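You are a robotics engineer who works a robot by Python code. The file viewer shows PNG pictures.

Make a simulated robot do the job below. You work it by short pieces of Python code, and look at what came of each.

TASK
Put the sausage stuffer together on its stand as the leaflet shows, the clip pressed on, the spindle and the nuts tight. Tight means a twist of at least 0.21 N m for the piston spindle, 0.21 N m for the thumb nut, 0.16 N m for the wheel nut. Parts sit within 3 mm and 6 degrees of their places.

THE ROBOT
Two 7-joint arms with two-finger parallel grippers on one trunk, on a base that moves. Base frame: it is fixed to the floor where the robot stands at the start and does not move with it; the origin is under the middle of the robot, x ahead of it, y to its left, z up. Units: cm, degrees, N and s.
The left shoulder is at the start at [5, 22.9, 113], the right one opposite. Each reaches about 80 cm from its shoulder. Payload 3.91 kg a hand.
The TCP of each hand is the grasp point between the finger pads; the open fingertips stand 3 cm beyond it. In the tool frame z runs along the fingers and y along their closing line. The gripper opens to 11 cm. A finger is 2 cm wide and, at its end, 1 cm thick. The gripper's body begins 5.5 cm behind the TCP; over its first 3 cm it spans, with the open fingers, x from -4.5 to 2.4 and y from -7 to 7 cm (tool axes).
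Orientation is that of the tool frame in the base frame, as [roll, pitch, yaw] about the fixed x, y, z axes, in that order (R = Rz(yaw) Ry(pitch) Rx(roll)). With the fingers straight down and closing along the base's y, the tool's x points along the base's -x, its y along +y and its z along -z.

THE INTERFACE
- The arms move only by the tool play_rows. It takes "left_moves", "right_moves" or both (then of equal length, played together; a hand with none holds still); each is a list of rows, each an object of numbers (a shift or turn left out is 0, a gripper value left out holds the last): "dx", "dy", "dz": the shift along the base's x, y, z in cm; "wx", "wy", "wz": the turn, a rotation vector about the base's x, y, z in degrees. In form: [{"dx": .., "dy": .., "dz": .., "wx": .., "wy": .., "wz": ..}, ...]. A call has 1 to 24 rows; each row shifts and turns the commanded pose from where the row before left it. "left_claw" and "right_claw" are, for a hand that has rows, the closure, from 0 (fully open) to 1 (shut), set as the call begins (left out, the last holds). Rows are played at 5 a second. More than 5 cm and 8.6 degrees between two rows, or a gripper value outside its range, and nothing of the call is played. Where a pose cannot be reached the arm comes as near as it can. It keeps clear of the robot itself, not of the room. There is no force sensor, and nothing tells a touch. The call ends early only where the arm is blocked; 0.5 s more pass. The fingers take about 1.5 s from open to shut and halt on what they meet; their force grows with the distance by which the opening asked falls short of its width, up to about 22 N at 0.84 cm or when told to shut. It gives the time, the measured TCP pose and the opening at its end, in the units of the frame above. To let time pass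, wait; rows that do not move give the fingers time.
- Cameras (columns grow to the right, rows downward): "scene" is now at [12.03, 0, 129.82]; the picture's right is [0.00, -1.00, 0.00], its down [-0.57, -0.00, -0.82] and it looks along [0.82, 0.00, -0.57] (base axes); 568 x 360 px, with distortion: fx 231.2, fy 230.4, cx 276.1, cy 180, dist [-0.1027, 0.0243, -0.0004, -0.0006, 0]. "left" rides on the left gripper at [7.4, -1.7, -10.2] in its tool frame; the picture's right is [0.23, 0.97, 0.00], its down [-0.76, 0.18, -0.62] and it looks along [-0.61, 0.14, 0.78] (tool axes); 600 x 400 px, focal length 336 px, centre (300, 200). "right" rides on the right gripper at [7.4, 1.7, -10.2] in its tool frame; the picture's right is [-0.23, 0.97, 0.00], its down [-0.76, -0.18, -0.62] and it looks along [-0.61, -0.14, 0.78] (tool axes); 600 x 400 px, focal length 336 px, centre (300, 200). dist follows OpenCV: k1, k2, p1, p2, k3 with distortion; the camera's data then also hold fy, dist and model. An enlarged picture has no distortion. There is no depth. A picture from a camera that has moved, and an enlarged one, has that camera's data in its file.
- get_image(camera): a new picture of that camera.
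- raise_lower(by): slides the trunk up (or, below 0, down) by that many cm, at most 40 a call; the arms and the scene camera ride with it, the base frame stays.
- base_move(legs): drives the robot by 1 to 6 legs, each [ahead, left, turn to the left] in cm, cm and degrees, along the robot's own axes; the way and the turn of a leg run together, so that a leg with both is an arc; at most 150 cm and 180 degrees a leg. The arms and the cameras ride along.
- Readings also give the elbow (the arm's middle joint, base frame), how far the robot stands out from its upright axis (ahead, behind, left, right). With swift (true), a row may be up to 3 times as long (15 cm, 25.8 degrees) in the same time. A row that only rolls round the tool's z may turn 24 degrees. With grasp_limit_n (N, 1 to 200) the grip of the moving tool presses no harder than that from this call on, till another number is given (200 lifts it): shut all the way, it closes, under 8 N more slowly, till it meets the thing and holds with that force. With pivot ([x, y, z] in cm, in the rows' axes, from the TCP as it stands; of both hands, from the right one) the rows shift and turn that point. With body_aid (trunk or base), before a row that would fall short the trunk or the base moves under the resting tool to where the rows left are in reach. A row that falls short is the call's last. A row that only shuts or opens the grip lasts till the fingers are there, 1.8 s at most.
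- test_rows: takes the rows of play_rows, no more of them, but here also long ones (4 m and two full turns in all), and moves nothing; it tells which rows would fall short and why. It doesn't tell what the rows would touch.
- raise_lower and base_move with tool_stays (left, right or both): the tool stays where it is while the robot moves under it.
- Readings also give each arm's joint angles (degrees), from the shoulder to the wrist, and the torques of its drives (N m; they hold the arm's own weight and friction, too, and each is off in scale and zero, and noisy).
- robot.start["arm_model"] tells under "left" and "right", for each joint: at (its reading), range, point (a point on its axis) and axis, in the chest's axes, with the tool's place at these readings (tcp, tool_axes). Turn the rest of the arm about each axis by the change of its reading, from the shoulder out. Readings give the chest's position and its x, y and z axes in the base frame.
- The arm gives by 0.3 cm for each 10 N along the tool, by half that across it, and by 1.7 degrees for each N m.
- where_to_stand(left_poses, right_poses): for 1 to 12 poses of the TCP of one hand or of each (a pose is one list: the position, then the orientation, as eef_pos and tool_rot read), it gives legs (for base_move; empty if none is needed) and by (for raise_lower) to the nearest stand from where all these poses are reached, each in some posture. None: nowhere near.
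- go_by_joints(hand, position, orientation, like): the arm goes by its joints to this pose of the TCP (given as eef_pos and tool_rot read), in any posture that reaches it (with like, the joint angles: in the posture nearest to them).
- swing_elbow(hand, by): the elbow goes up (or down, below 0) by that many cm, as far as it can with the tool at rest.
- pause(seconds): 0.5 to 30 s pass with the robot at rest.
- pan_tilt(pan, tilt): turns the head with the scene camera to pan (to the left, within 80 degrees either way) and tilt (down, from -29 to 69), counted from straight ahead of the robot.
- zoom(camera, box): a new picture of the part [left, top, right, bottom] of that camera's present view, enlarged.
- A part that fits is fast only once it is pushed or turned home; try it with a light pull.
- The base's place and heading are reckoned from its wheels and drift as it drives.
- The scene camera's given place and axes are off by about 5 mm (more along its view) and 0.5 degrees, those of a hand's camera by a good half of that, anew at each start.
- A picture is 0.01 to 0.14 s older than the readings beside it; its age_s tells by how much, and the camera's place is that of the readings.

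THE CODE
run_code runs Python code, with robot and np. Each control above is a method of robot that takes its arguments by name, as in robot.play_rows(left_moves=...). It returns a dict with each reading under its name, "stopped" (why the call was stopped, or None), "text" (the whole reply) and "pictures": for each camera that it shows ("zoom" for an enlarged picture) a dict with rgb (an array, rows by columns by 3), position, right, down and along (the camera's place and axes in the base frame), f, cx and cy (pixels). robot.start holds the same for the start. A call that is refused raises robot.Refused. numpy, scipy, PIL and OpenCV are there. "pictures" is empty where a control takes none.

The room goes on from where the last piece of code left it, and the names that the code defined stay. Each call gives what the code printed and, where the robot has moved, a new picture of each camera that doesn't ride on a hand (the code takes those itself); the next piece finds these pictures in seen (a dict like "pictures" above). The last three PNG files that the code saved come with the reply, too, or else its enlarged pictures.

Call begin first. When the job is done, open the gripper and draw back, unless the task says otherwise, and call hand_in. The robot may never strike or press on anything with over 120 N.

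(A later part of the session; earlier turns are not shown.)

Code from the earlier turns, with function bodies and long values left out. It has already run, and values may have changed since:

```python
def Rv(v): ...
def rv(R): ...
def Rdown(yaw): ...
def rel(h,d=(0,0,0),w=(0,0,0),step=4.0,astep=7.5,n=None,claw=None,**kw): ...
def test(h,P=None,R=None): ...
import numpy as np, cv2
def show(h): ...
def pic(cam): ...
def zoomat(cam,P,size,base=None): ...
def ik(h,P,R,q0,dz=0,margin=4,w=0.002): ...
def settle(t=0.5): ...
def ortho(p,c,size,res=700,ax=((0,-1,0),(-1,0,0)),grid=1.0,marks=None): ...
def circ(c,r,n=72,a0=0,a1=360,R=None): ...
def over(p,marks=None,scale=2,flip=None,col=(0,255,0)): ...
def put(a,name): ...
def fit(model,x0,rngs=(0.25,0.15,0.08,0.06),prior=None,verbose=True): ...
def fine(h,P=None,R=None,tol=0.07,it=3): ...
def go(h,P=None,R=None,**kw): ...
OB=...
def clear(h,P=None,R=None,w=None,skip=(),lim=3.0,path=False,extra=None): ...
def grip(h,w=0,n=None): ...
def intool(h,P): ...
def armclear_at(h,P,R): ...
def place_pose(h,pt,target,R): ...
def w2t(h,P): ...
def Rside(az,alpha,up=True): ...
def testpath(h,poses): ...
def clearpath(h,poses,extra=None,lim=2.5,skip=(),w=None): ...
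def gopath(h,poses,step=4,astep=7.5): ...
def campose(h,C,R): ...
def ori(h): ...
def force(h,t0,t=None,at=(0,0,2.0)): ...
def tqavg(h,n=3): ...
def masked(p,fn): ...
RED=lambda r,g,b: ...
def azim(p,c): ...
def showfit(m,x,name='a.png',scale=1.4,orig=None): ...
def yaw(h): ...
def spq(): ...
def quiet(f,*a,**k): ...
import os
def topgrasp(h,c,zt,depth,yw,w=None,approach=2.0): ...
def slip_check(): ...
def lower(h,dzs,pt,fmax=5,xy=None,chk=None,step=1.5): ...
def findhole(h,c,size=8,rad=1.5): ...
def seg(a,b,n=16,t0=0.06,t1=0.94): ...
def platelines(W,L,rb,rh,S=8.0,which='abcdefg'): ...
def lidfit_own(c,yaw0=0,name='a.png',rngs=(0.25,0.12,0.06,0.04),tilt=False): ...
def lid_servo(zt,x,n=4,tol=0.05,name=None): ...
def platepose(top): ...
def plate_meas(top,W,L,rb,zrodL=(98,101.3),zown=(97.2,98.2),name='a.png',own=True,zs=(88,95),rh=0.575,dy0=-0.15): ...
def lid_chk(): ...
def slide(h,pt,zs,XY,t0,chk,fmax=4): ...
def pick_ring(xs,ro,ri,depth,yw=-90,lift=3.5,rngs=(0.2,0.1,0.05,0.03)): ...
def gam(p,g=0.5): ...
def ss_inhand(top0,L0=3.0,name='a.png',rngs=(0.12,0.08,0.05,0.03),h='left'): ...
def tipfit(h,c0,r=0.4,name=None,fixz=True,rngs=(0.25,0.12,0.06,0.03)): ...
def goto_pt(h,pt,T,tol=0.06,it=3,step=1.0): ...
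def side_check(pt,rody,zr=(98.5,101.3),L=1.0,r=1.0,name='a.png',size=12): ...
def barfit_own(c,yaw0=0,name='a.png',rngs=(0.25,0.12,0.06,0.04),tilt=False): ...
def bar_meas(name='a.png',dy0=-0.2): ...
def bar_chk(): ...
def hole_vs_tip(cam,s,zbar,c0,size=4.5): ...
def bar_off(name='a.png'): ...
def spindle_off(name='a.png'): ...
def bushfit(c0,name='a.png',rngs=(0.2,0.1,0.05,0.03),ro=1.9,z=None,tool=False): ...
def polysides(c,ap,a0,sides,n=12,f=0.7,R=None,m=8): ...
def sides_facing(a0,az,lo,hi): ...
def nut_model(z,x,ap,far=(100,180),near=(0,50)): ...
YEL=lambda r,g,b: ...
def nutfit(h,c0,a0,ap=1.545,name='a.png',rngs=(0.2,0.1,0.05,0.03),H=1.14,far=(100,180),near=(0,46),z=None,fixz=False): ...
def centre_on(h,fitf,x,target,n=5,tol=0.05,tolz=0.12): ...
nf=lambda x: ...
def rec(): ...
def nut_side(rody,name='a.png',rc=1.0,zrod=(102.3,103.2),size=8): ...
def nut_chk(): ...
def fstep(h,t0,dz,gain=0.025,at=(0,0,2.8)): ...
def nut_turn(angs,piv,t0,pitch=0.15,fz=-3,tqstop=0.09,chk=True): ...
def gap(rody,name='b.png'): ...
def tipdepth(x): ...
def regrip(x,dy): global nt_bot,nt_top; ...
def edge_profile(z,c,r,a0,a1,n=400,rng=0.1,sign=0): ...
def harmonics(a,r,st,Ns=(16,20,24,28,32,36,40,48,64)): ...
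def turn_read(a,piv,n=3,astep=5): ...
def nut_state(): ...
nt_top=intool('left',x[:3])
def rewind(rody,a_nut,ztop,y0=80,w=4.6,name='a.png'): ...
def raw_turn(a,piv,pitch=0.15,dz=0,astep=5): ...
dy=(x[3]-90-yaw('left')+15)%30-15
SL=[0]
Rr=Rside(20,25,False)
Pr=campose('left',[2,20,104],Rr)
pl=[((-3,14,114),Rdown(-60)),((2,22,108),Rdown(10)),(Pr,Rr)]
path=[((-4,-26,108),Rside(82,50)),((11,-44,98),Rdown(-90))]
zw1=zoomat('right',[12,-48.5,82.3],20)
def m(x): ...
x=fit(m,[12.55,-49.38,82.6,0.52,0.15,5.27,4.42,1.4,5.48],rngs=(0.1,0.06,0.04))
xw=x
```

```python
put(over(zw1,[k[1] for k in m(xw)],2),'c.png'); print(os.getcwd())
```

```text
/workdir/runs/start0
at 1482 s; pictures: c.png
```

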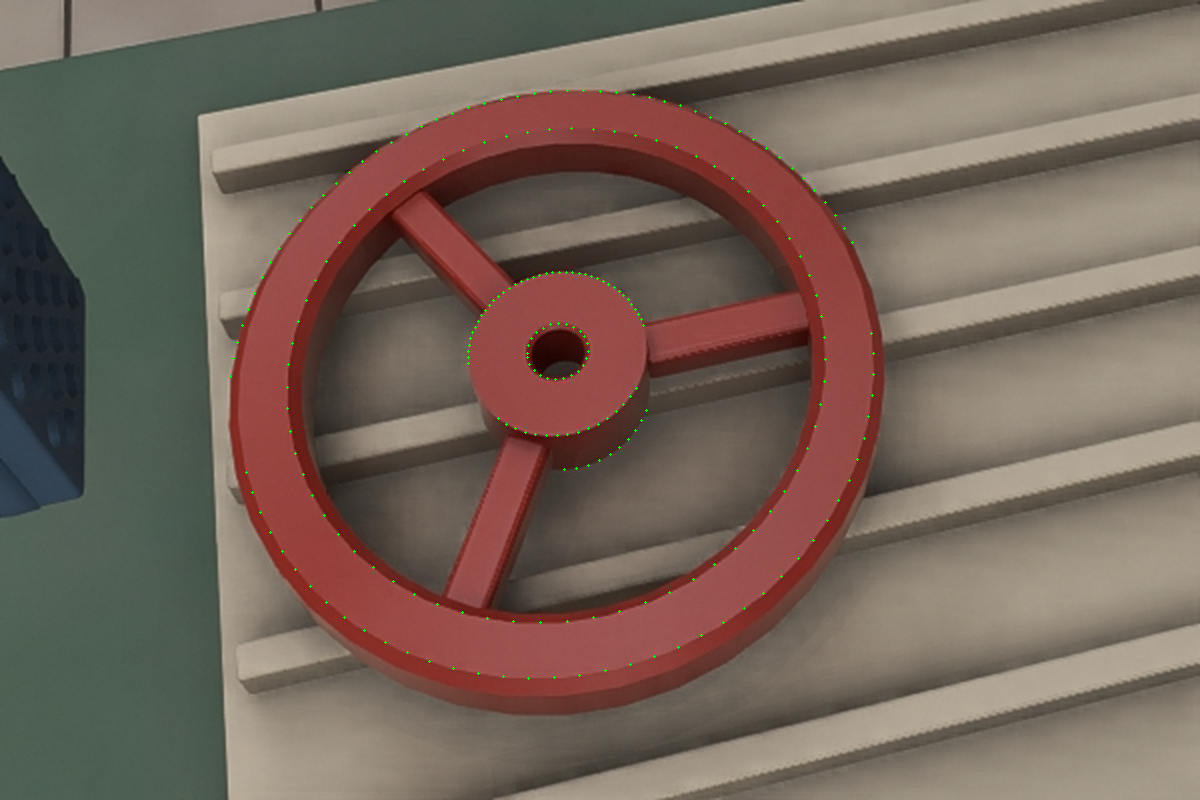

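```python
OB.pop('wheel',None)
for azg,yw in((0,-90),(120,-150)):
    u=np.array([np.cos(np.radians(azg)),np.sin(np.radians(azg)),0]); R=Rdown(yw)
    P=xw[:3]+u*4.82+[0,0,1.8]; print(azg,test('right',P,R),clear('right',P,R,2.8),armclear_at('right',P,R))
    Q=np.array([0,0,104.45])+u*4.82+[0,0,1.8]; print('  place',clear('right',Q,R,2.8),ik('right',Q,R,[104,14,-99,91,-77,83,-14+(yw+90)*-1*-1])[0].round(0))
```

```text
0 right hand would fall short: row 4, 5 (row 4: joint 4 at its end (1 is at the shoulder); short by 3.3 cm and 0.0 degrees; no clear posture reaches the last pose from here; it does with the base 10.0 cm ahead and 0.0 to the left and the trunk moved by -15.0; with body_aid the robot looks for a place from which the rows are in reach) {'fingers-table': 1.37, 'fingers-mat': 0.22} ({}, array([  68.,   27.,  -71.,    8., -102.,   64., -111.]), np.float64(3.25))
  place {'fingers-spindle': 1.3, 'fingers-bar': 1.16, 'fingers-bushin': 0.6} [ 100.   10. -101.   79.  -79.   83.  -23.]
120 every row is in reach {'fingers-table': 1.37, 'fingers-mat': 0.22} ({}, array([  58.,   43.,  -65.,   45., -107.,   75.,  -31.]), np.float64(0.0))
  place {'fingers-rodL': 2.53, 'fingers-spindle': 1.3, 'fingers-bar': 1.1, 'fingers-bushin': 0.6, 'fingers-nutL': 1.4} [ 113.    3. -114.   91.  -66.   69.   47.]
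at 1482 s; pictures: scene
```

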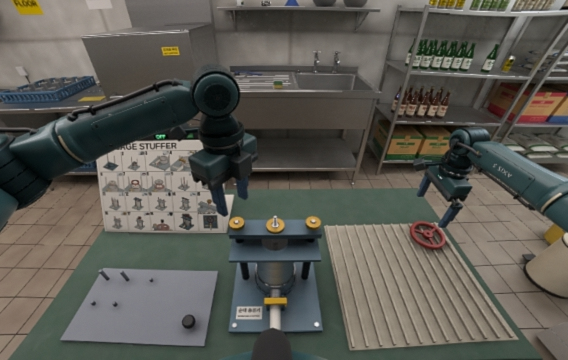

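```python
go('left',(0,21,113),Rdown(-93)); Rl=Rside(-93,34,False); Pl=campose('left',[2,33,117],Rl); print(clear('left',Pl,Rl,11,path=True)); go('left',Pl,Rl); grip('left',11)
def wheelfit(h,c0,name='a.png',rngs=(0.25,0.12,0.06,0.04),tilt=False,size=18,skip_az=None):
    z=zoomat(h,c0,size); a=azim(z,c0[:2])
    def m(x):
        R=Rv([x[3],x[4],0]); c=x[:3]
        L=[circ(c,1.5,30,a+95,a+265,R),circ(c,1.5,16,a-50,a+50,R),circ(c,0.514,24,0,350,R)]
        arcs=[(0,355)] if skip_az is None else [(skip_az+45,skip_az+315)]
        for a0,a1 in arcs: L+=[circ(c,4.49,70,a0,a1,R)]
        return [(z,l) for l in L]
    x=fit(m,np.r_[c0,0,0],rngs=rngs,prior=[9,9,9]+([9,9] if tilt else [0.01,0.01]))
    if name: showfit(m,x,name,1.6)
    return x
u=np.array([np.cos(np.radians(120)),np.sin(np.radians(120)),0]); R=Rdown(-150)
P=xw[:3]+u*4.82+[0,0,1.8]
grip('right',3.0); go('right',P+[0,0,6],R); go('right',P+[0,0,2.2],R); show('right')
x=wheelfit('right',xw[:3],skip_az=120,rngs=(0.15,0.1,0.06,0.04)); print(intool('right',x[:3]))
```

```text
{}
right P [ 10.3  -44.96  86.76] rot(vs down) [   0.4    -0.18 -150.05] w 2.97 j [  60.3   46.5  -66.2   51.1 -106.6   78.3  -28.1] tq [14.25  5.65  5.34  0.07 -0.21 -0.01 -0.1 ] elbow [-19.36 -43.87 112.14] chest [-44.12   0.06 122.56]
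fit [12.657, -49.344, 82.716, -0.001, 0.001] n 130 med|r| mm 0.05 inl 0.95
[-0.17  4.96  4.06]
at 1494 s; pictures: scene, a.png
```

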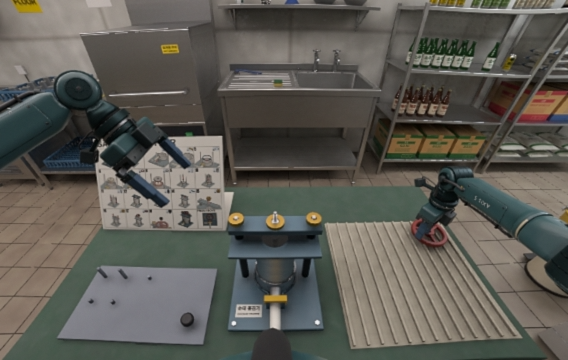

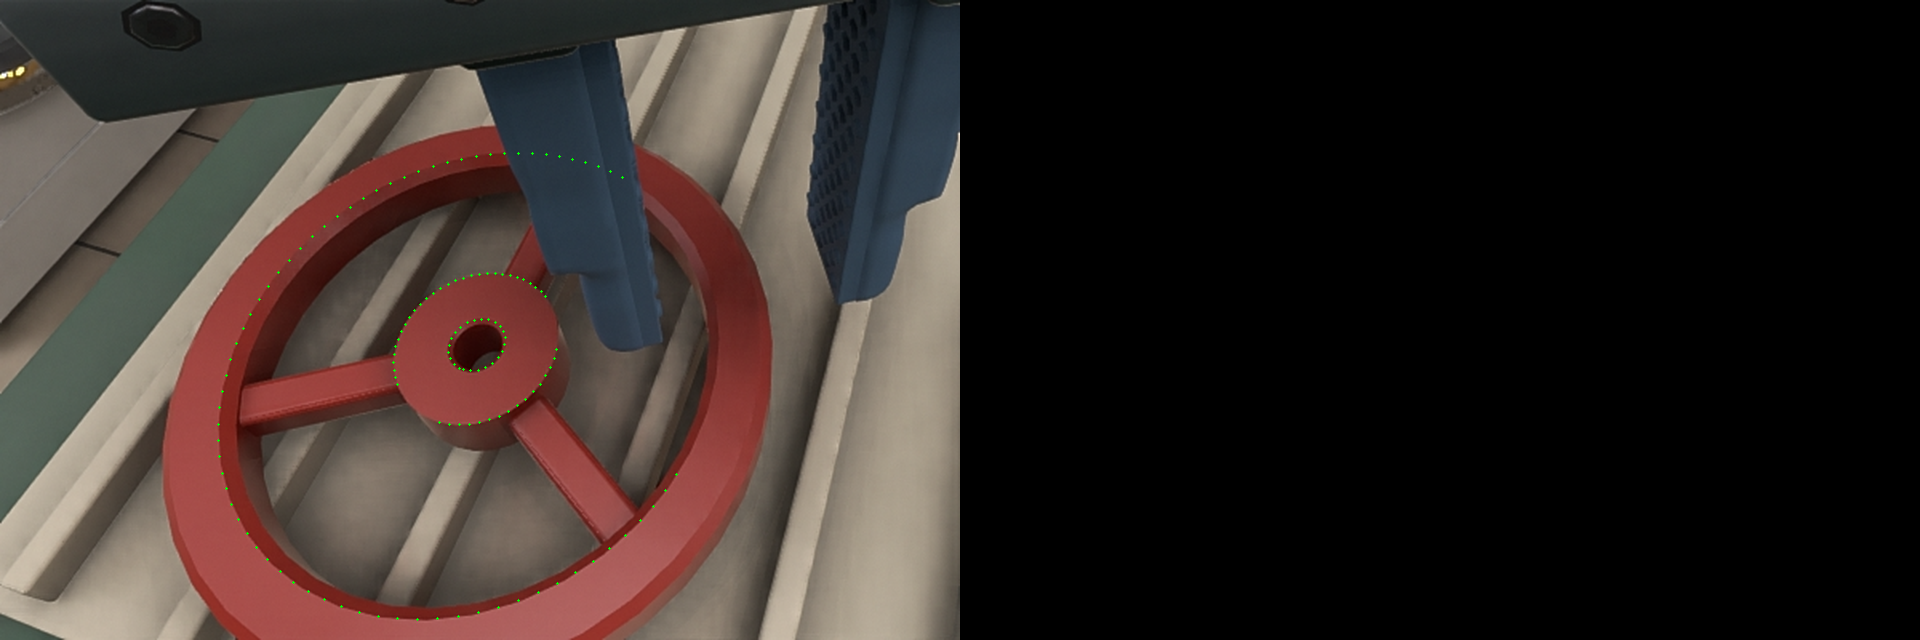

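```python
wf=lambda x:quiet(wheelfit,'right',x[:3],name=None,skip_az=120,rngs=(0.15,0.1,0.06,0.04))
x=centre_on('right',wf,x,[0,4.89,1.82],tol=0.08,n=4)
print(grip('right',0,8),grip('right',0,200))
x=wheelfit('right',x[:3],skip_az=120,rngs=(0.2,0.1,0.06,0.04),tilt=True,name=None); wh_top=intool('right',x[:3]); print(wh_top)
t0r=tqavg('right'); rel('right',[0,0,1.5],step=0.5); settle(); print(force('right',t0r).round(2))
x=wheelfit('right',w2t('right',wh_top)[0],skip_az=120,rngs=(0.25,0.1,0.06,0.04),tilt=True); wh_top=intool('right',x[:3]); print(wh_top,rv(ori('right')@R.T))
robot.pause(seconds=2); settle()
x=wheelfit('right',w2t('right',wh_top)[0],skip_az=120,rngs=(0.25,0.1,0.06,0.04),tilt=True,name=None); wh_top=intool('right',x[:3]); print(wh_top,rv(ori('right')@R.T))
```

```text
in tool [-0.06  4.9   1.9 ]
1.32 1.24
fit [12.834, -49.28, 82.541, -0.032, -1.301] n 94 med|r| mm 0.11 inl 0.69
[0.04 4.89 1.97]
[ 0.82  0.23  1.19 -0.11  0.1   0.02]
fit [12.795, -49.435, 83.937, -0.061, 0.455] n 132 med|r| mm 0.04 inl 0.96
[0.2  4.9  1.92] [ 0.11 -0.17 -0.25]
fit [12.794, -49.437, 83.924, -0.044, 0.518] n 134 med|r| mm 0.03 inl 0.96
[0.2  4.9  1.93] [ 0.11 -0.16 -0.25]
at 1506 s; pictures: scene, a.png
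```

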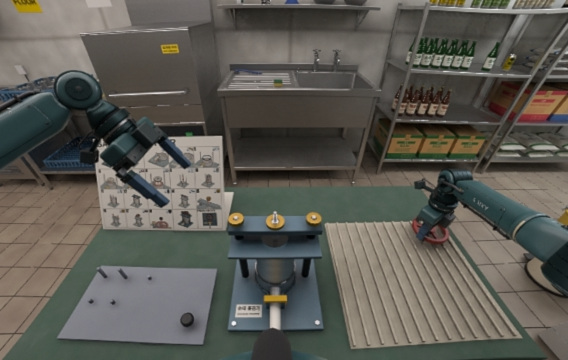

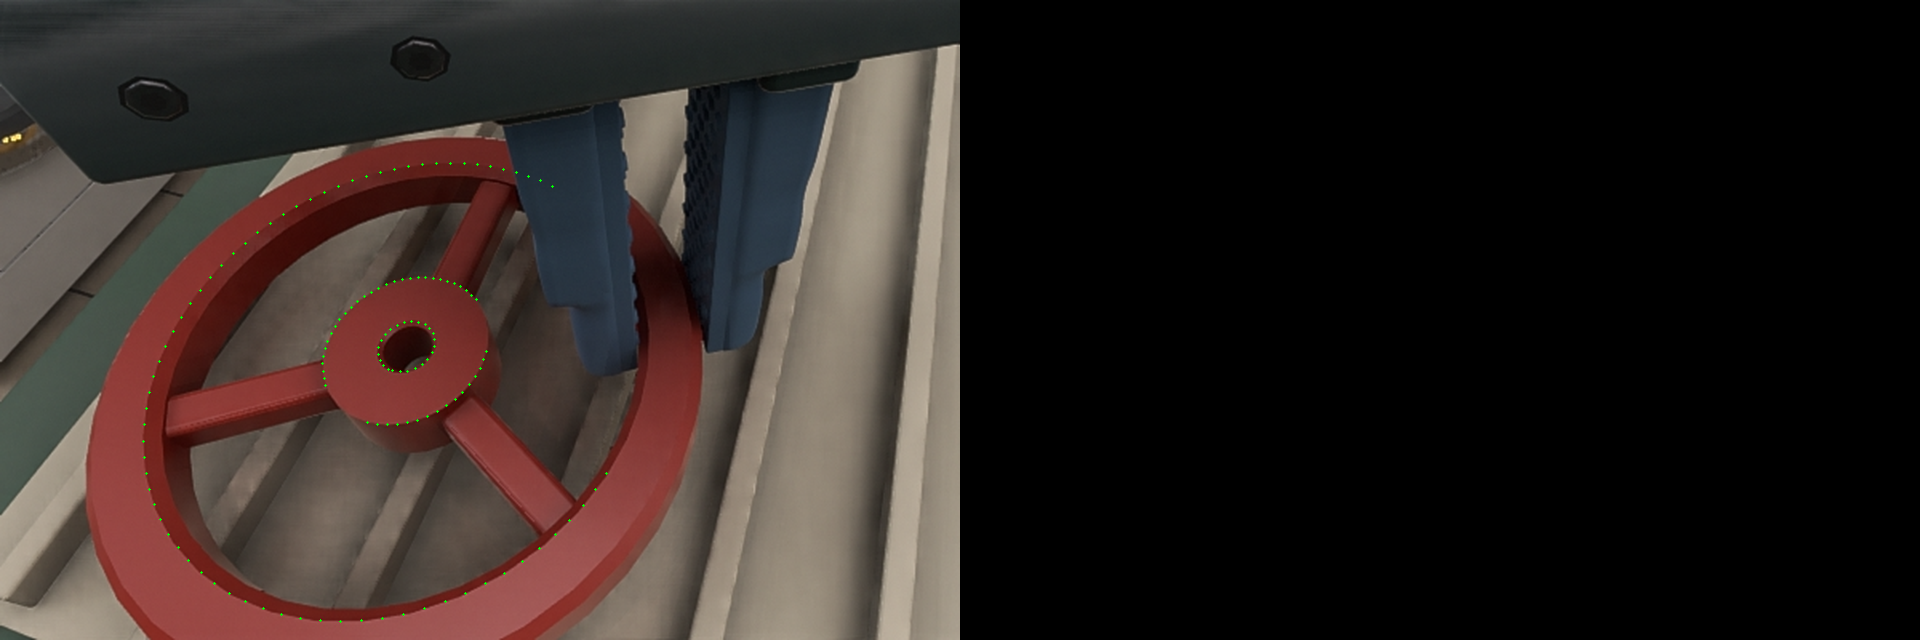

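```python
def spokefit(h,c,a0,name=None,which=(0,1,2),size=16,z=None):
    z=z or zoomat(h,c,size); g=masked(z,RED)
    def m(x):
        out=[]
        for k in which:
            a=np.radians(x[0]+120*k); u=np.array([np.cos(a),np.sin(a),0]); v=np.array([-u[1],u[0],0]); sg=np.sign((z['position']-c-u*3)@v)
            out+=[(g,seg(c+u*2.1+sg*v*x[1]-[0,0,x[3]],c+u*3.4+sg*v*x[1]-[0,0,x[3]],10)),(g,seg(c+u*2.1-sg*v*x[1]-[0,0,x[2]],c+u*3.4-sg*v*x[1]-[0,0,x[2]],10))]
        return out
    x=fit(m,[a0,0.35,0.35,1.05],rngs=(0.3,0.15,0.08,0.05),prior=[99,0.1,0.1,0.1])
    if name: put(over(z,[k[1] for k in m(x)],1.5),name)
    return x
s=spokefit('right',w2t('right',wh_top)[0],182,name='b.png'); sp_in=s[0]-yaw('right'); print(s,sp_in)
wh_bot=wh_top+[0,0,1.4]; whload=np.vstack([circ(wh_top+[0,0,k],r,40) for k in(0,1.4) for r in(1.5,3,4.3,5.5)])
R=Rdown((180-sp_in+180)%360-180); print(yaw('right'),(180-sp_in+180)%360-180)
Pt=place_pose('right',wh_bot,[-0.15,0.1,109.5],R)+np.array([np.cos(np.radians(150)),np.sin(np.radians(150)),0])*1.6
path=[((8,-42,98),R),((2,-24,113),R),(Pt,R)]
print(clearpath('right',path,extra=whload),testpath('right',path)); gopath('right',path,step=3); show('right')
put(over(zoomat('right',[0,0,105],12),[circ([-0.15,0.1,105.28],0.3,16)],1.6),'a.png')
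```

```text
fit [182.679, 0.373, 0.34, 0.98] n 64 med|r| mm 0.06 inl 1.00
[182.68   0.37   0.34   0.98] 332.9291168004818
-150.25051815414005 -152.92911680048178
{} every row is in reach
right P [ -3.95   5.33 112.81] rot(vs down) [   0.11    0.03 -152.71] w 1.24 j [ 96.7   5.8 -81.   90.2 -83.3  99.5  58. ] tq [14.38  1.66  7.47 -2.11 -0.3   0.05 -0.09] elbow [ -8.37 -24.   126.58] chest [-44.1    0.06 122.53]
at 1512 s; pictures: scene, b.png, a.png
```

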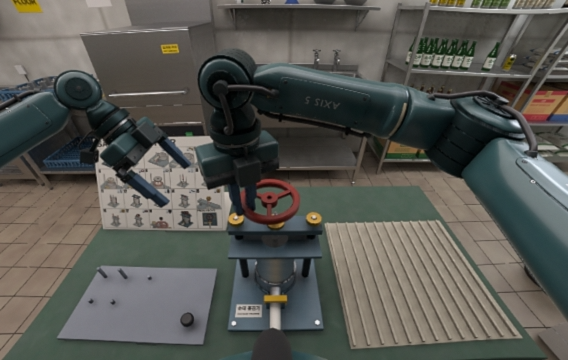

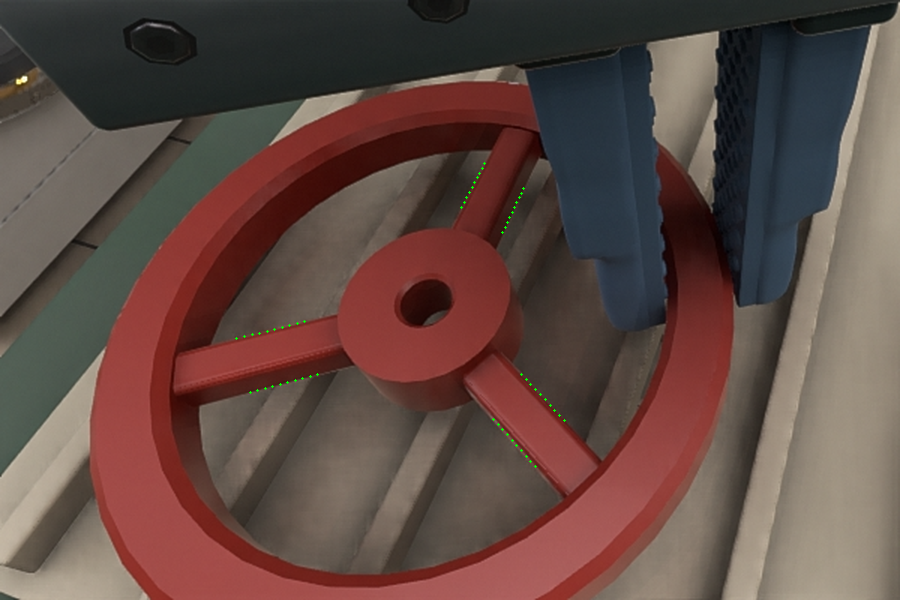

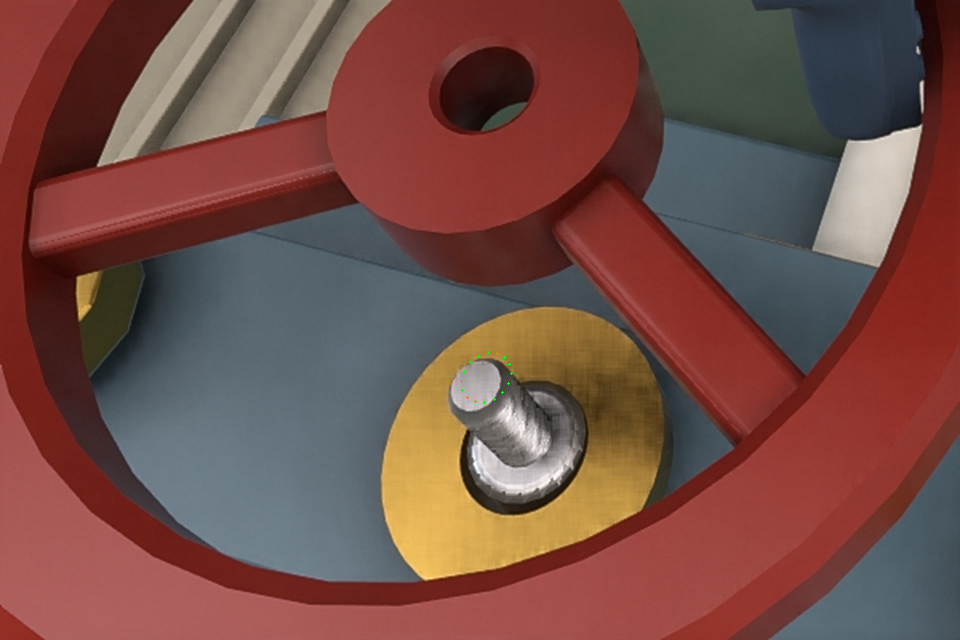

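```python
import inspect
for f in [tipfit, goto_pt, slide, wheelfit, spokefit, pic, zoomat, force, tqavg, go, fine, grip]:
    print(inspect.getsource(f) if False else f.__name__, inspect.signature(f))
show()
print(R, wh_top, wh_bot)
```

```text
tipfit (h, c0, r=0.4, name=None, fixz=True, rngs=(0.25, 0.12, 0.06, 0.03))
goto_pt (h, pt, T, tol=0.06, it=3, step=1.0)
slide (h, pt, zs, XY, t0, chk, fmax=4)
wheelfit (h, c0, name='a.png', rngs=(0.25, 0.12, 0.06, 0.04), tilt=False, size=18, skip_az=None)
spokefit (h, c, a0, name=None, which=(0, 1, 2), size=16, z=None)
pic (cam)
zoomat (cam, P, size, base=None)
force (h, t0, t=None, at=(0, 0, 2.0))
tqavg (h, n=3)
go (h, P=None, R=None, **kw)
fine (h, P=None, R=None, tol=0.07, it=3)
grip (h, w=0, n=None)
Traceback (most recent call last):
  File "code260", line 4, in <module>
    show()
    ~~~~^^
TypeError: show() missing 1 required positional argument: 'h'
at 1512 s; pictures: none, as the robot has not moved
```

```python
show('right'); show('left')
print(R, wh_top, wh_bot)
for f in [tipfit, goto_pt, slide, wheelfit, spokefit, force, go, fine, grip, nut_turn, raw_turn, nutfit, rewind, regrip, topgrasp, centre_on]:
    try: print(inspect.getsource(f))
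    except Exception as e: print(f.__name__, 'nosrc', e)
```

```text
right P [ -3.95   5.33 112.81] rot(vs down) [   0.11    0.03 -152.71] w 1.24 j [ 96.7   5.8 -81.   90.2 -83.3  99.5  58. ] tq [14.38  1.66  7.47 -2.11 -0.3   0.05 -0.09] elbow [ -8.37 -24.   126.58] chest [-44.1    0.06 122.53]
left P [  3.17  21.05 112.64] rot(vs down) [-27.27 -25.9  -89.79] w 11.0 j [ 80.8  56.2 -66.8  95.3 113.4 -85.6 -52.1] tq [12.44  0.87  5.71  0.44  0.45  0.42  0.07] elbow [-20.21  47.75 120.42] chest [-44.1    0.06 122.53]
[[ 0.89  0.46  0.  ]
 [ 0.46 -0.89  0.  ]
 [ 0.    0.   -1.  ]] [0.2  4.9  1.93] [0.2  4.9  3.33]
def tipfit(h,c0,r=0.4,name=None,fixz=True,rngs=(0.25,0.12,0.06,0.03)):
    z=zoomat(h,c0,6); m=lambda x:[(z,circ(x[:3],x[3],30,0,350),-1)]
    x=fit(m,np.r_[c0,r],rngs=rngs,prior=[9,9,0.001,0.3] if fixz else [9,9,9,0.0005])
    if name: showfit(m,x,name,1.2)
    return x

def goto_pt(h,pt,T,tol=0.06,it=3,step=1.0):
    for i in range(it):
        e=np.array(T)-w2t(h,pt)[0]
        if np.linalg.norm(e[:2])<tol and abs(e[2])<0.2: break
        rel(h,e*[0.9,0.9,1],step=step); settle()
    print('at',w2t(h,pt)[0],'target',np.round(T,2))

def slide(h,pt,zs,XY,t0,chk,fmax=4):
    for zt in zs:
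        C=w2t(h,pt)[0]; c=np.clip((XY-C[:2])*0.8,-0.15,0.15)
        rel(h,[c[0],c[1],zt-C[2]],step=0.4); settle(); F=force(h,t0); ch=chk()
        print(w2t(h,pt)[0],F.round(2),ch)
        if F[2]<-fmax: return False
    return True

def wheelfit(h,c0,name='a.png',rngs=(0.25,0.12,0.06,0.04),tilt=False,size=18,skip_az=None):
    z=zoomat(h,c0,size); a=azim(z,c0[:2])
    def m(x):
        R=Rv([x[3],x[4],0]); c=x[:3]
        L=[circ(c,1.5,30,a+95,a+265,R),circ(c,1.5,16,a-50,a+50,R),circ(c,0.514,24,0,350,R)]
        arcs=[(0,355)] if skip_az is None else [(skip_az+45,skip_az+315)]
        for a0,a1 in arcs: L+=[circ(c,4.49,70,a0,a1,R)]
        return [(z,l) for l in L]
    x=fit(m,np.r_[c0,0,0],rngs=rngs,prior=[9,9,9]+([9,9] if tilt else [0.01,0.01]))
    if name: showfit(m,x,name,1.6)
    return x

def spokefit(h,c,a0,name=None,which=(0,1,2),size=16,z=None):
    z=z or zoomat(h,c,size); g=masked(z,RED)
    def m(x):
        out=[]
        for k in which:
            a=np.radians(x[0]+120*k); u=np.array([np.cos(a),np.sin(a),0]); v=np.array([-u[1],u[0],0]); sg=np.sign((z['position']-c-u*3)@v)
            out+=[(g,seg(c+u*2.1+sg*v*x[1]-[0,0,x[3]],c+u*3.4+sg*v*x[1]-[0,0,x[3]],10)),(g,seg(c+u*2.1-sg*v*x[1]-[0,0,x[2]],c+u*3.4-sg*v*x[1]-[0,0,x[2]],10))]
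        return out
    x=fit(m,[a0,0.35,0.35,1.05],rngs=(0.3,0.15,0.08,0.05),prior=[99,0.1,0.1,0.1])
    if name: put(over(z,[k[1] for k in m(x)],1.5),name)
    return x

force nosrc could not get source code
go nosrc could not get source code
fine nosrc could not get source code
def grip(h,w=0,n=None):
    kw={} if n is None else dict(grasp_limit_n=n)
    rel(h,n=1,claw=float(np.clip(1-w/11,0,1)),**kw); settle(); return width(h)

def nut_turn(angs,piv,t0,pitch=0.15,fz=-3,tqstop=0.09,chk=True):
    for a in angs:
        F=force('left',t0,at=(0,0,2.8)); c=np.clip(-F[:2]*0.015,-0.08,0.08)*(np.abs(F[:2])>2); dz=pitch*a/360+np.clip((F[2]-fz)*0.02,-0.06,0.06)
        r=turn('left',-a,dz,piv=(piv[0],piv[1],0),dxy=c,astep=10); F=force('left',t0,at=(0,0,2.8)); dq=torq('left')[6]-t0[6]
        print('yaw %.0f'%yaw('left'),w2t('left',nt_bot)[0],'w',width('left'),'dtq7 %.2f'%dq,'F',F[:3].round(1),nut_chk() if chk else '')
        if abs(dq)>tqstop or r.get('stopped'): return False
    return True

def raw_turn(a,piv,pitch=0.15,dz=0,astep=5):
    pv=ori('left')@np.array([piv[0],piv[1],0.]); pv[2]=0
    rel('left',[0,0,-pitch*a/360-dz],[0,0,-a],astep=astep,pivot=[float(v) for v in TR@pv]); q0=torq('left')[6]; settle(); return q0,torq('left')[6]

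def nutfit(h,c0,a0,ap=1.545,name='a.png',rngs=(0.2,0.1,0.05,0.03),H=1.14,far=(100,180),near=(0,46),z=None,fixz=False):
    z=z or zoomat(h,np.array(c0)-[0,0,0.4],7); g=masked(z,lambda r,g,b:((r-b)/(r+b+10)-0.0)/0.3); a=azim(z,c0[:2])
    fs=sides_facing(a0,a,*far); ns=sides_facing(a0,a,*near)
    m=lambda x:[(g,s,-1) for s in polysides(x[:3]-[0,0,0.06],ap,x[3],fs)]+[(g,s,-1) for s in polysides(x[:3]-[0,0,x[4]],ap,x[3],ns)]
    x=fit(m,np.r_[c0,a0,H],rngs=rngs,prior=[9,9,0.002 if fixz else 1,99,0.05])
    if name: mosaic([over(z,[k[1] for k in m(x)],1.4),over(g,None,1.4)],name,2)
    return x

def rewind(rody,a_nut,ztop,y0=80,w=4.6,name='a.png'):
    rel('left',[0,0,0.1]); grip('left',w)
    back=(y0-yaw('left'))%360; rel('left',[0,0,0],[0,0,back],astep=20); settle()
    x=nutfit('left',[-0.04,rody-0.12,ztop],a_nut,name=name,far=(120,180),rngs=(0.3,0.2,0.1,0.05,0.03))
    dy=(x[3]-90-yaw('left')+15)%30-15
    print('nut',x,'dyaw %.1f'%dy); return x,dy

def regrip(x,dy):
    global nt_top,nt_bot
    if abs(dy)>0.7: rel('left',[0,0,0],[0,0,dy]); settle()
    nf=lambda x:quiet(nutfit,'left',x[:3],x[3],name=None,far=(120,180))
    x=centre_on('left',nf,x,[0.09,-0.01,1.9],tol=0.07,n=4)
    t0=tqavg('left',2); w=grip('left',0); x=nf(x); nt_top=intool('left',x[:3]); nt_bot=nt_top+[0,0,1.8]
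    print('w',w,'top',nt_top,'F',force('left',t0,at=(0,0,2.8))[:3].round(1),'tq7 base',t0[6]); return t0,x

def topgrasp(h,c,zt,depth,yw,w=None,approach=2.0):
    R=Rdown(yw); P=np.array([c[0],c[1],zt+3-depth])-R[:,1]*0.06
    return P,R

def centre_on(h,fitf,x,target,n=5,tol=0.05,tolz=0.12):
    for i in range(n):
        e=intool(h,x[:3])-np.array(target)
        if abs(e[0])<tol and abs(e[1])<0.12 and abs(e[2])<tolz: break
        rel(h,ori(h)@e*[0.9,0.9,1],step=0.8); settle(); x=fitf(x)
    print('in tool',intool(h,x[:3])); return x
at 1512 s; pictures: none, as the robot has not moved
```

```python
tp=tipfit('right',[-0.1,0.1,105.28],r=0.3,name='a.png'); print(tp)
c=w2t('right',wh_top)[0]; x=wheelfit('right',c,name='b.png',skip_az=120,tilt=True); print(c,x,intool('right',x[:3]))
put(pic('left')['rgb'],'c.png')
```

```text
fit [-0.028, 0.015, 105.28, 0.298] n 34 med|r| mm 0.01 inl 1.00
[ -0.03   0.02 105.28   0.3 ]
fit [-1.57, 0.961, 110.667, 1.366, -3.151] n 133 med|r| mm 0.29 inl 0.51
[ -1.52   1.06 110.89] [ -1.57   0.96 110.67   1.37  -3.15] [0.11 4.97 2.15]
at 1512 s; pictures: a.png, b.png, c.png
```

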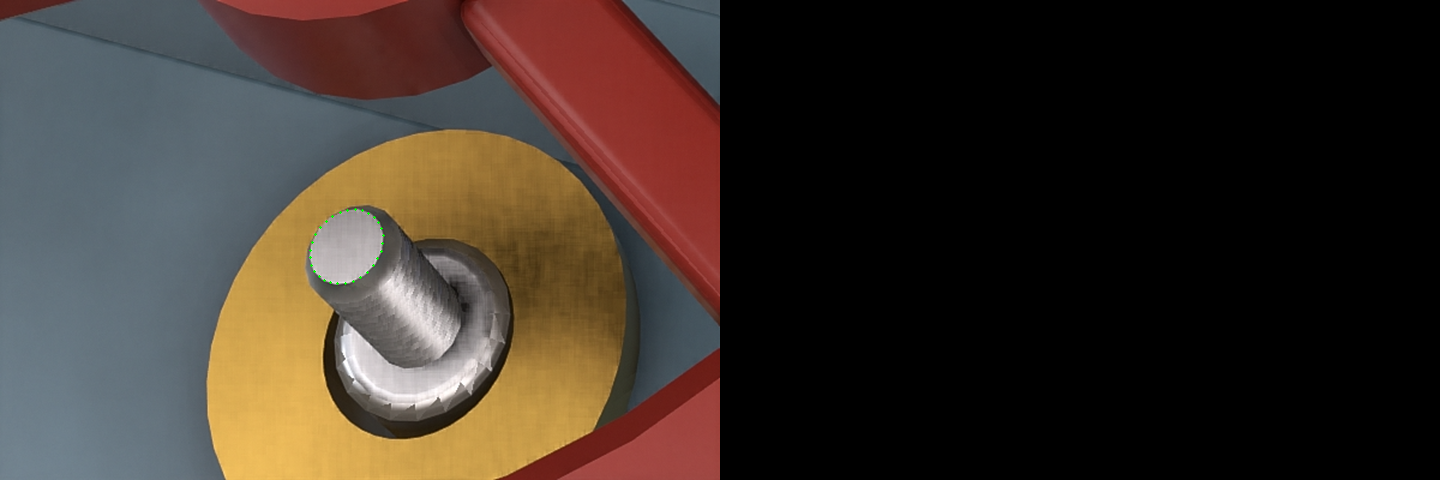

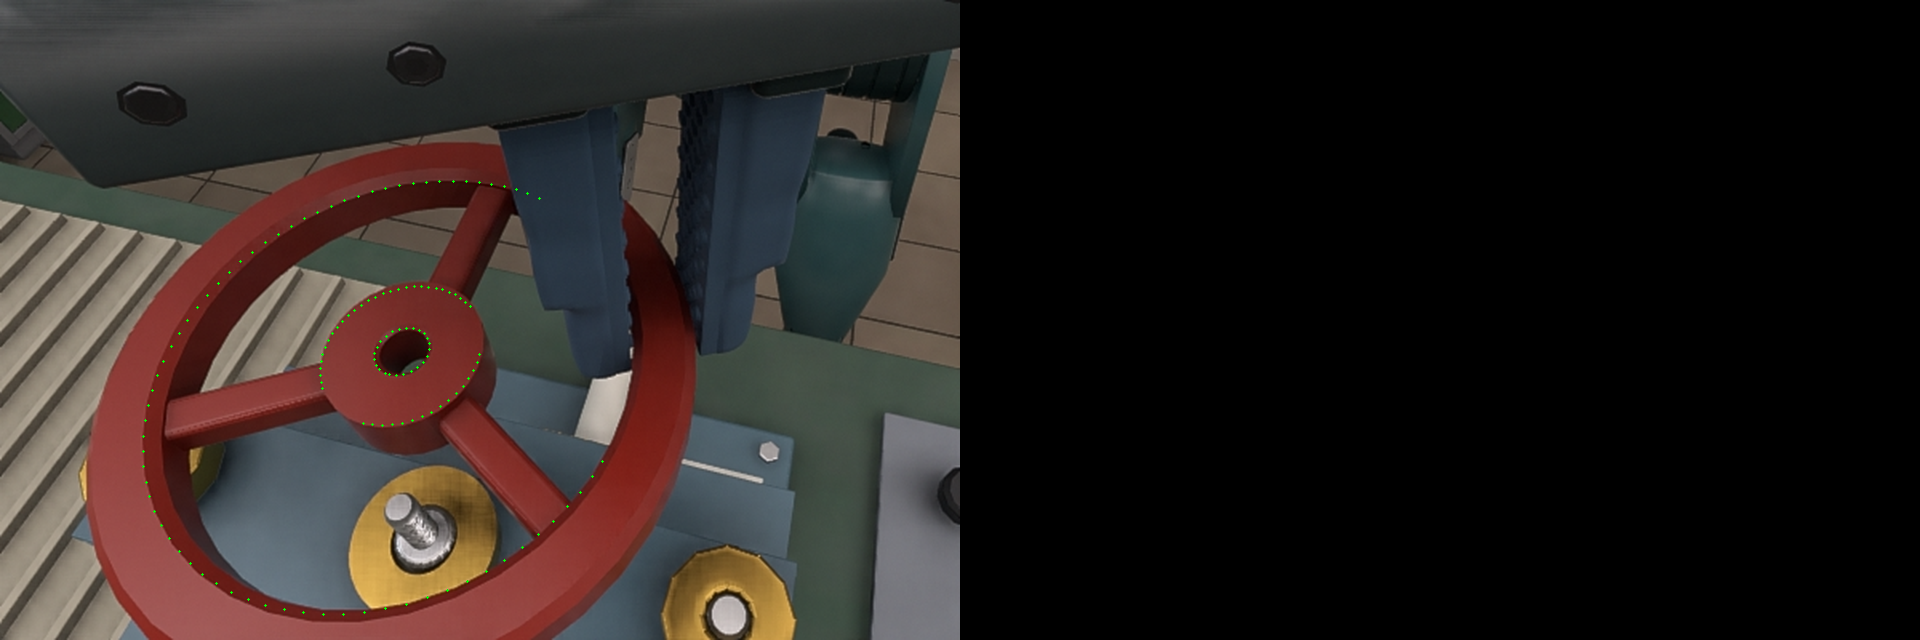

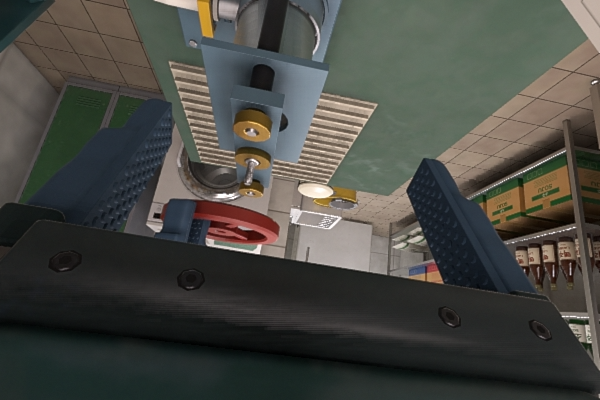

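```python
XY=np.array([tp[0],tp[1]])
goto_pt('right',wh_bot,[XY[0],XY[1],105.9])
c=w2t('right',wh_top)[0]
zl=zoomat('left',[0,0,106],15); zr=zoomat('right',c,8)
put(over(zl,[circ(c,5.5,60),circ(c-[0,0,1.4],5.5,60),circ(c-[0,0,1.4],1.5,30),circ([XY[0],XY[1],105.28],0.3,12)],2),'a.png')
put(over(zr,[circ(c,1.5,40),circ(c,0.514,20),circ(c-[0,0,1.4],1.5,30),circ([XY[0],XY[1],105.28],0.3,12)],2),'b.png')
```

```text
at [  0.01   0.04 105.86] target [ -0.03   0.02 105.9 ]
at 1515 s; pictures: scene, a.png, b.png
```

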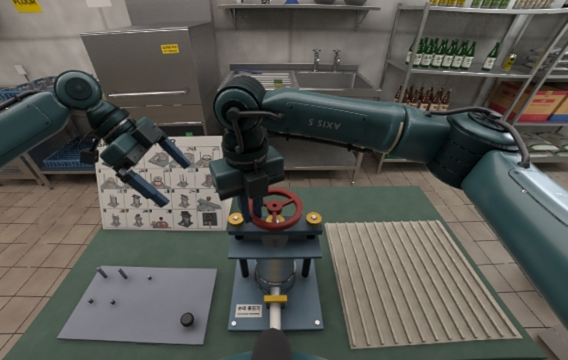

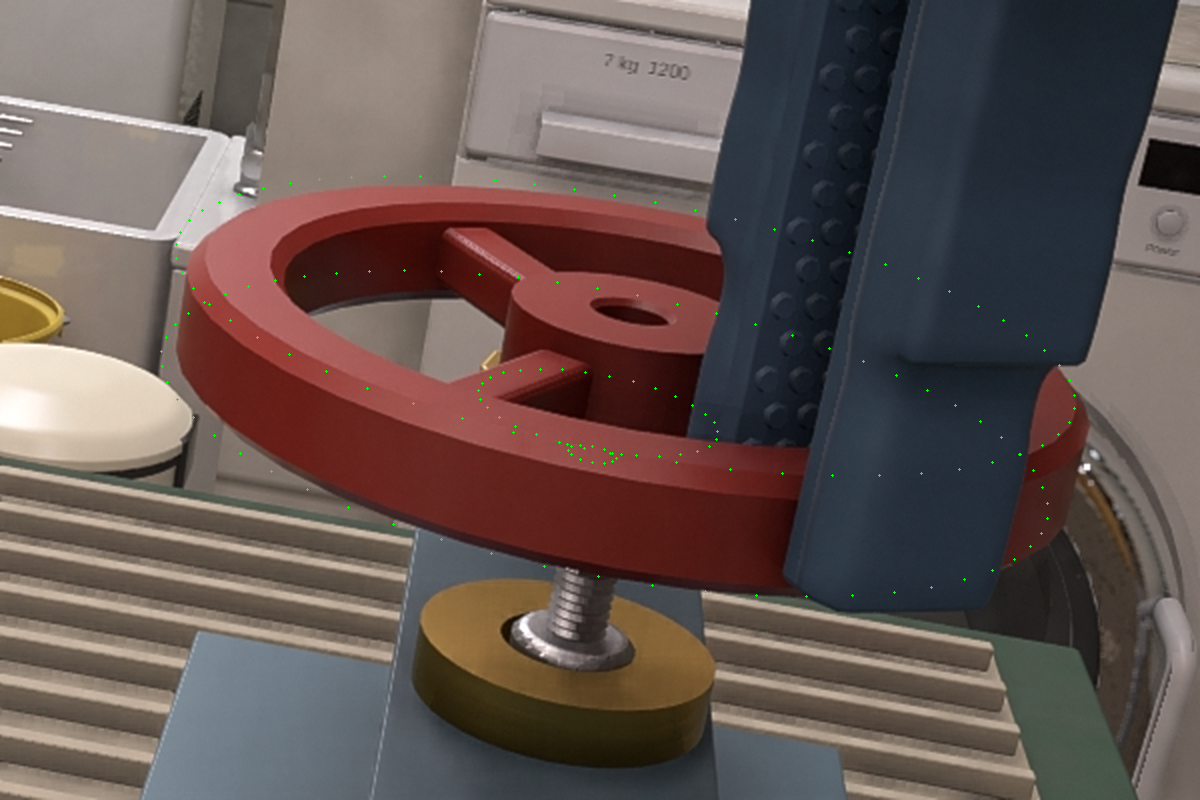

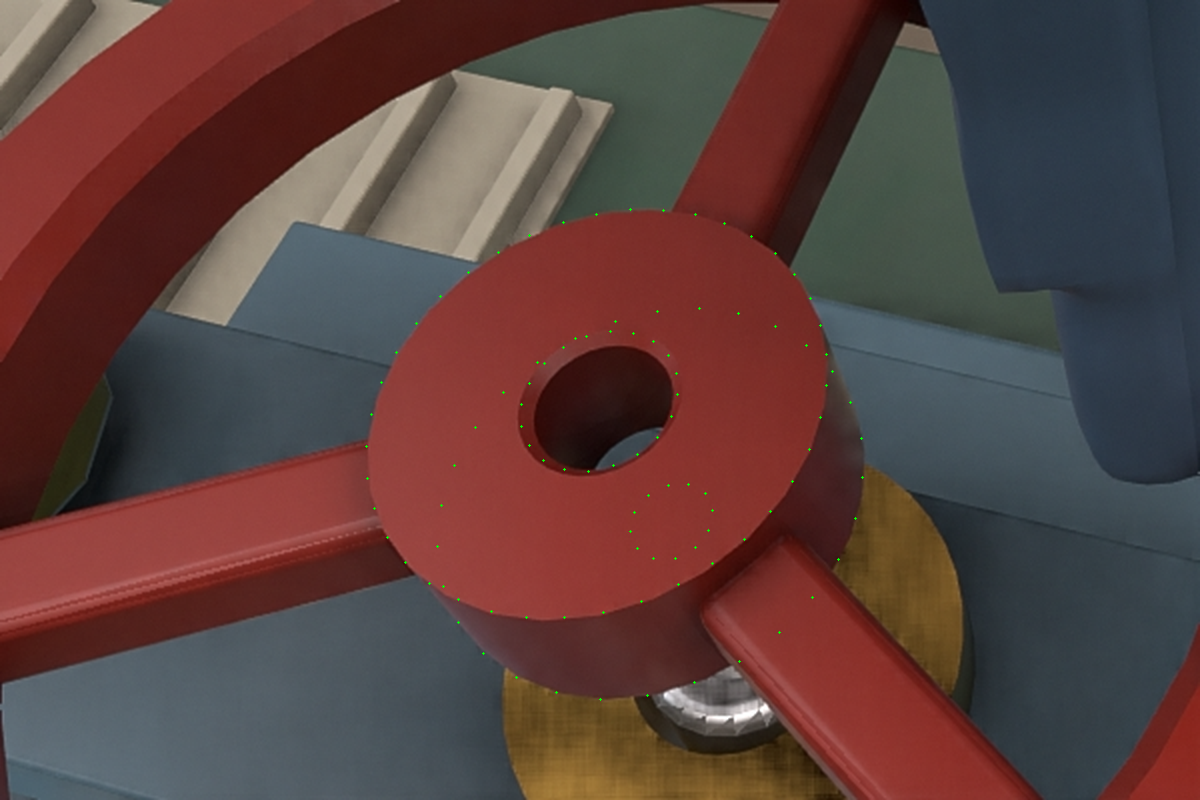

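```python
def holechk(h='right'):
    c=w2t('right',wh_top)[0]; z=zoomat(h,c,8)
    m=lambda x:[(z,circ(x[:3],0.514,24,0,350))]+([(z,circ(x[:3],1.5,30,0,350))] if h=='right' else [])
    x=quiet(fit,m,c,rngs=(0.2,0.1,0.05,0.03),prior=[9,9,0.002])
    return (x[:3]-c).round(2)
print(holechk(),holechk('left'))
t0=tqavg('right',3)
ok=slide('right',wh_bot,[105.5,105.2,104.95,104.7],XY,t0,holechk,fmax=3)
put(over(zoomat('left',[0,0,105],13),None,2),'a.png')
```

```text
[ 0.01  0.   -0.  ] [-0.15  0.16 -0.  ]
[ -0.01   0.02 105.53] [-0.07 -0.2  -0.18  0.06 -0.02 -0.02] [ 0.01 -0.   -0.  ]
[ -0.08  -0.09 105.18] [ 0.03  0.78  0.01 -0.16  0.   -0.01] [ 0.01 -0.   -0.  ]
[ -0.02   0.06 105.04] [-0.07  1.39 -0.11  0.05 -0.03  0.01] [ 0.01  0.   -0.  ]
[  0.03   0.02 104.63] [-0.06  0.22 -0.23  0.07 -0.04  0.  ] [ 0. -0. -0.]
at 1520 s; pictures: scene, a.png
```

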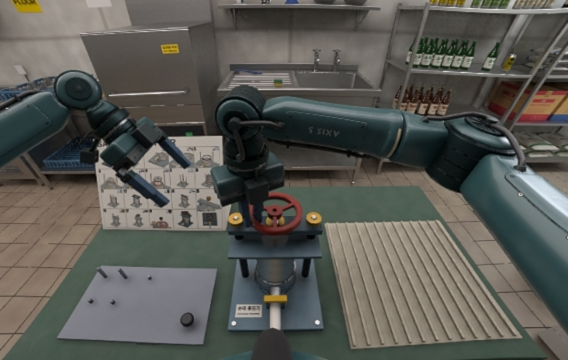

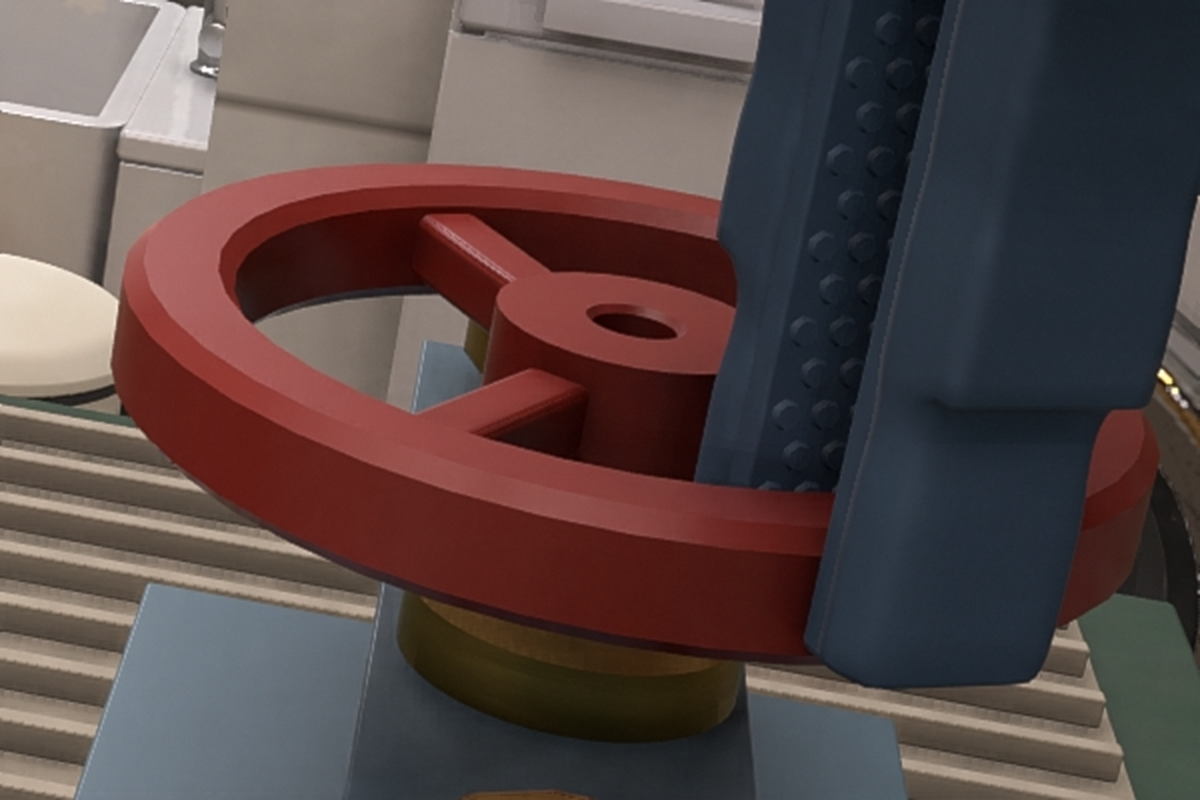

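```python
ok=slide('right',wh_bot,[104.2,103.8,103.4],XY,t0,holechk,fmax=3)
c=w2t('right',wh_top)[0]; s=spokefit('right',c,180,name='b.png'); print(s,yaw('right'))
if ok: ok=slide('right',wh_bot,[103.15,103.0],XY,t0,holechk,fmax=2)
put(over(zoomat('left',[0,0,104],13),None,2),'a.png')
```

```text
[  0.08  -0.01 104.31] [-0.03  0.25 -0.04  0.04 -0.08  0.  ] [-0.   -0.01 -0.  ]
[ -0.01   0.02 103.75] [-1.89  2.56 -0.03 -0.05 -0.08 -0.03] [-0.01 -0.   -0.  ]
[ -0.14  -0.01 103.47] [-2.64  1.57 -1.53  0.03 -0.02 -0.08] [-0.    0.01 -0.  ]
fit [180.371, 0.382, 0.388, 0.962] n 64 med|r| mm 0.07 inl 0.98
[180.37   0.38   0.39   0.96] -152.56499915020072
[ -0.11  -0.04 103.19] [-1.28 -0.15 -0.09  0.13 -0.11 -0.02] [-0.    0.02 -0.  ]
[  0.01   0.03 103.  ] [-0.96  1.52  0.09  0.02 -0.23  0.02] [ 0.    0.01 -0.  ]
at 1525 s; pictures: scene, b.png, a.png
```

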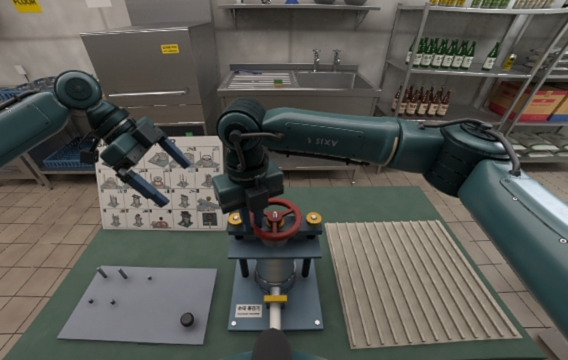

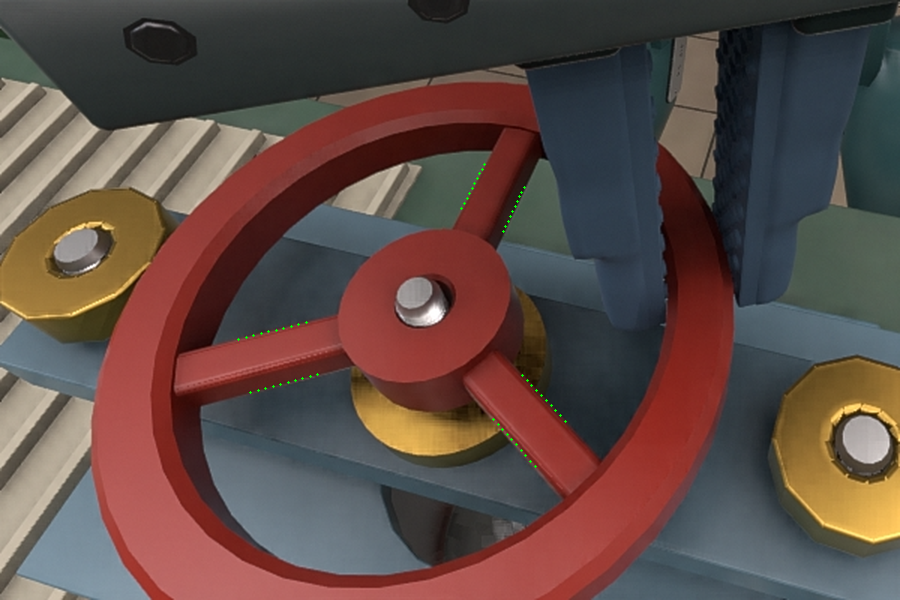

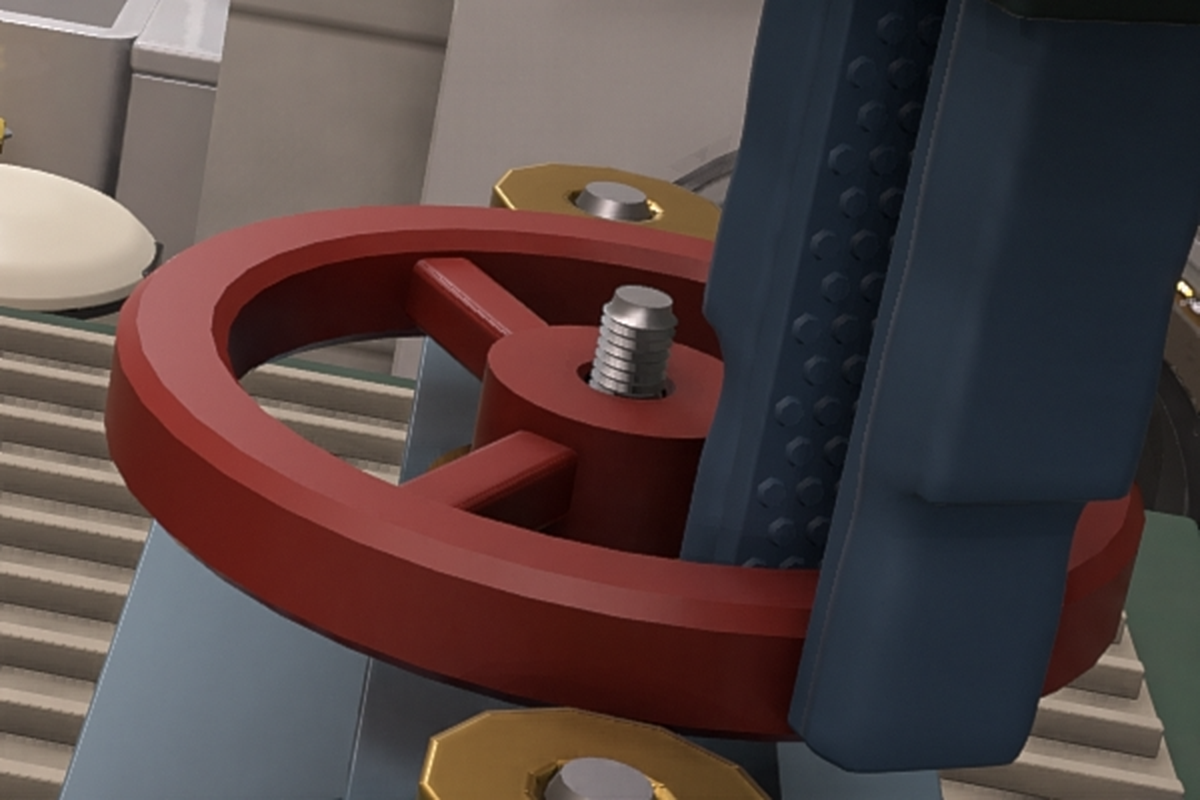

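```python
ok=slide('right',wh_bot,[102.9,102.8],XY,t0,holechk,fmax=1.2)
print(grip('right',2.8))
c=w2t('right',wh_top)[0]; print(c,holechk())
s=spokefit('right',c,180,name='b.png'); print(s)
put(over(zoomat('left',[0,0,104],13),None,2),'a.png')
```

```text
[ -0.12   0.13 102.91] [-1.49  1.75 -1.84 -0.14  0.05 -0.05] [-0.    0.01 -0.  ]
2.85
[ -0.03   0.07 104.3 ] [-0.01 -0.01  0.  ]
fit [180.26, 0.379, 0.34, 0.935] n 55 med|r| mm 0.05 inl 0.96
[180.26   0.38   0.34   0.93]
at 1527 s; pictures: scene, b.png, a.png
```

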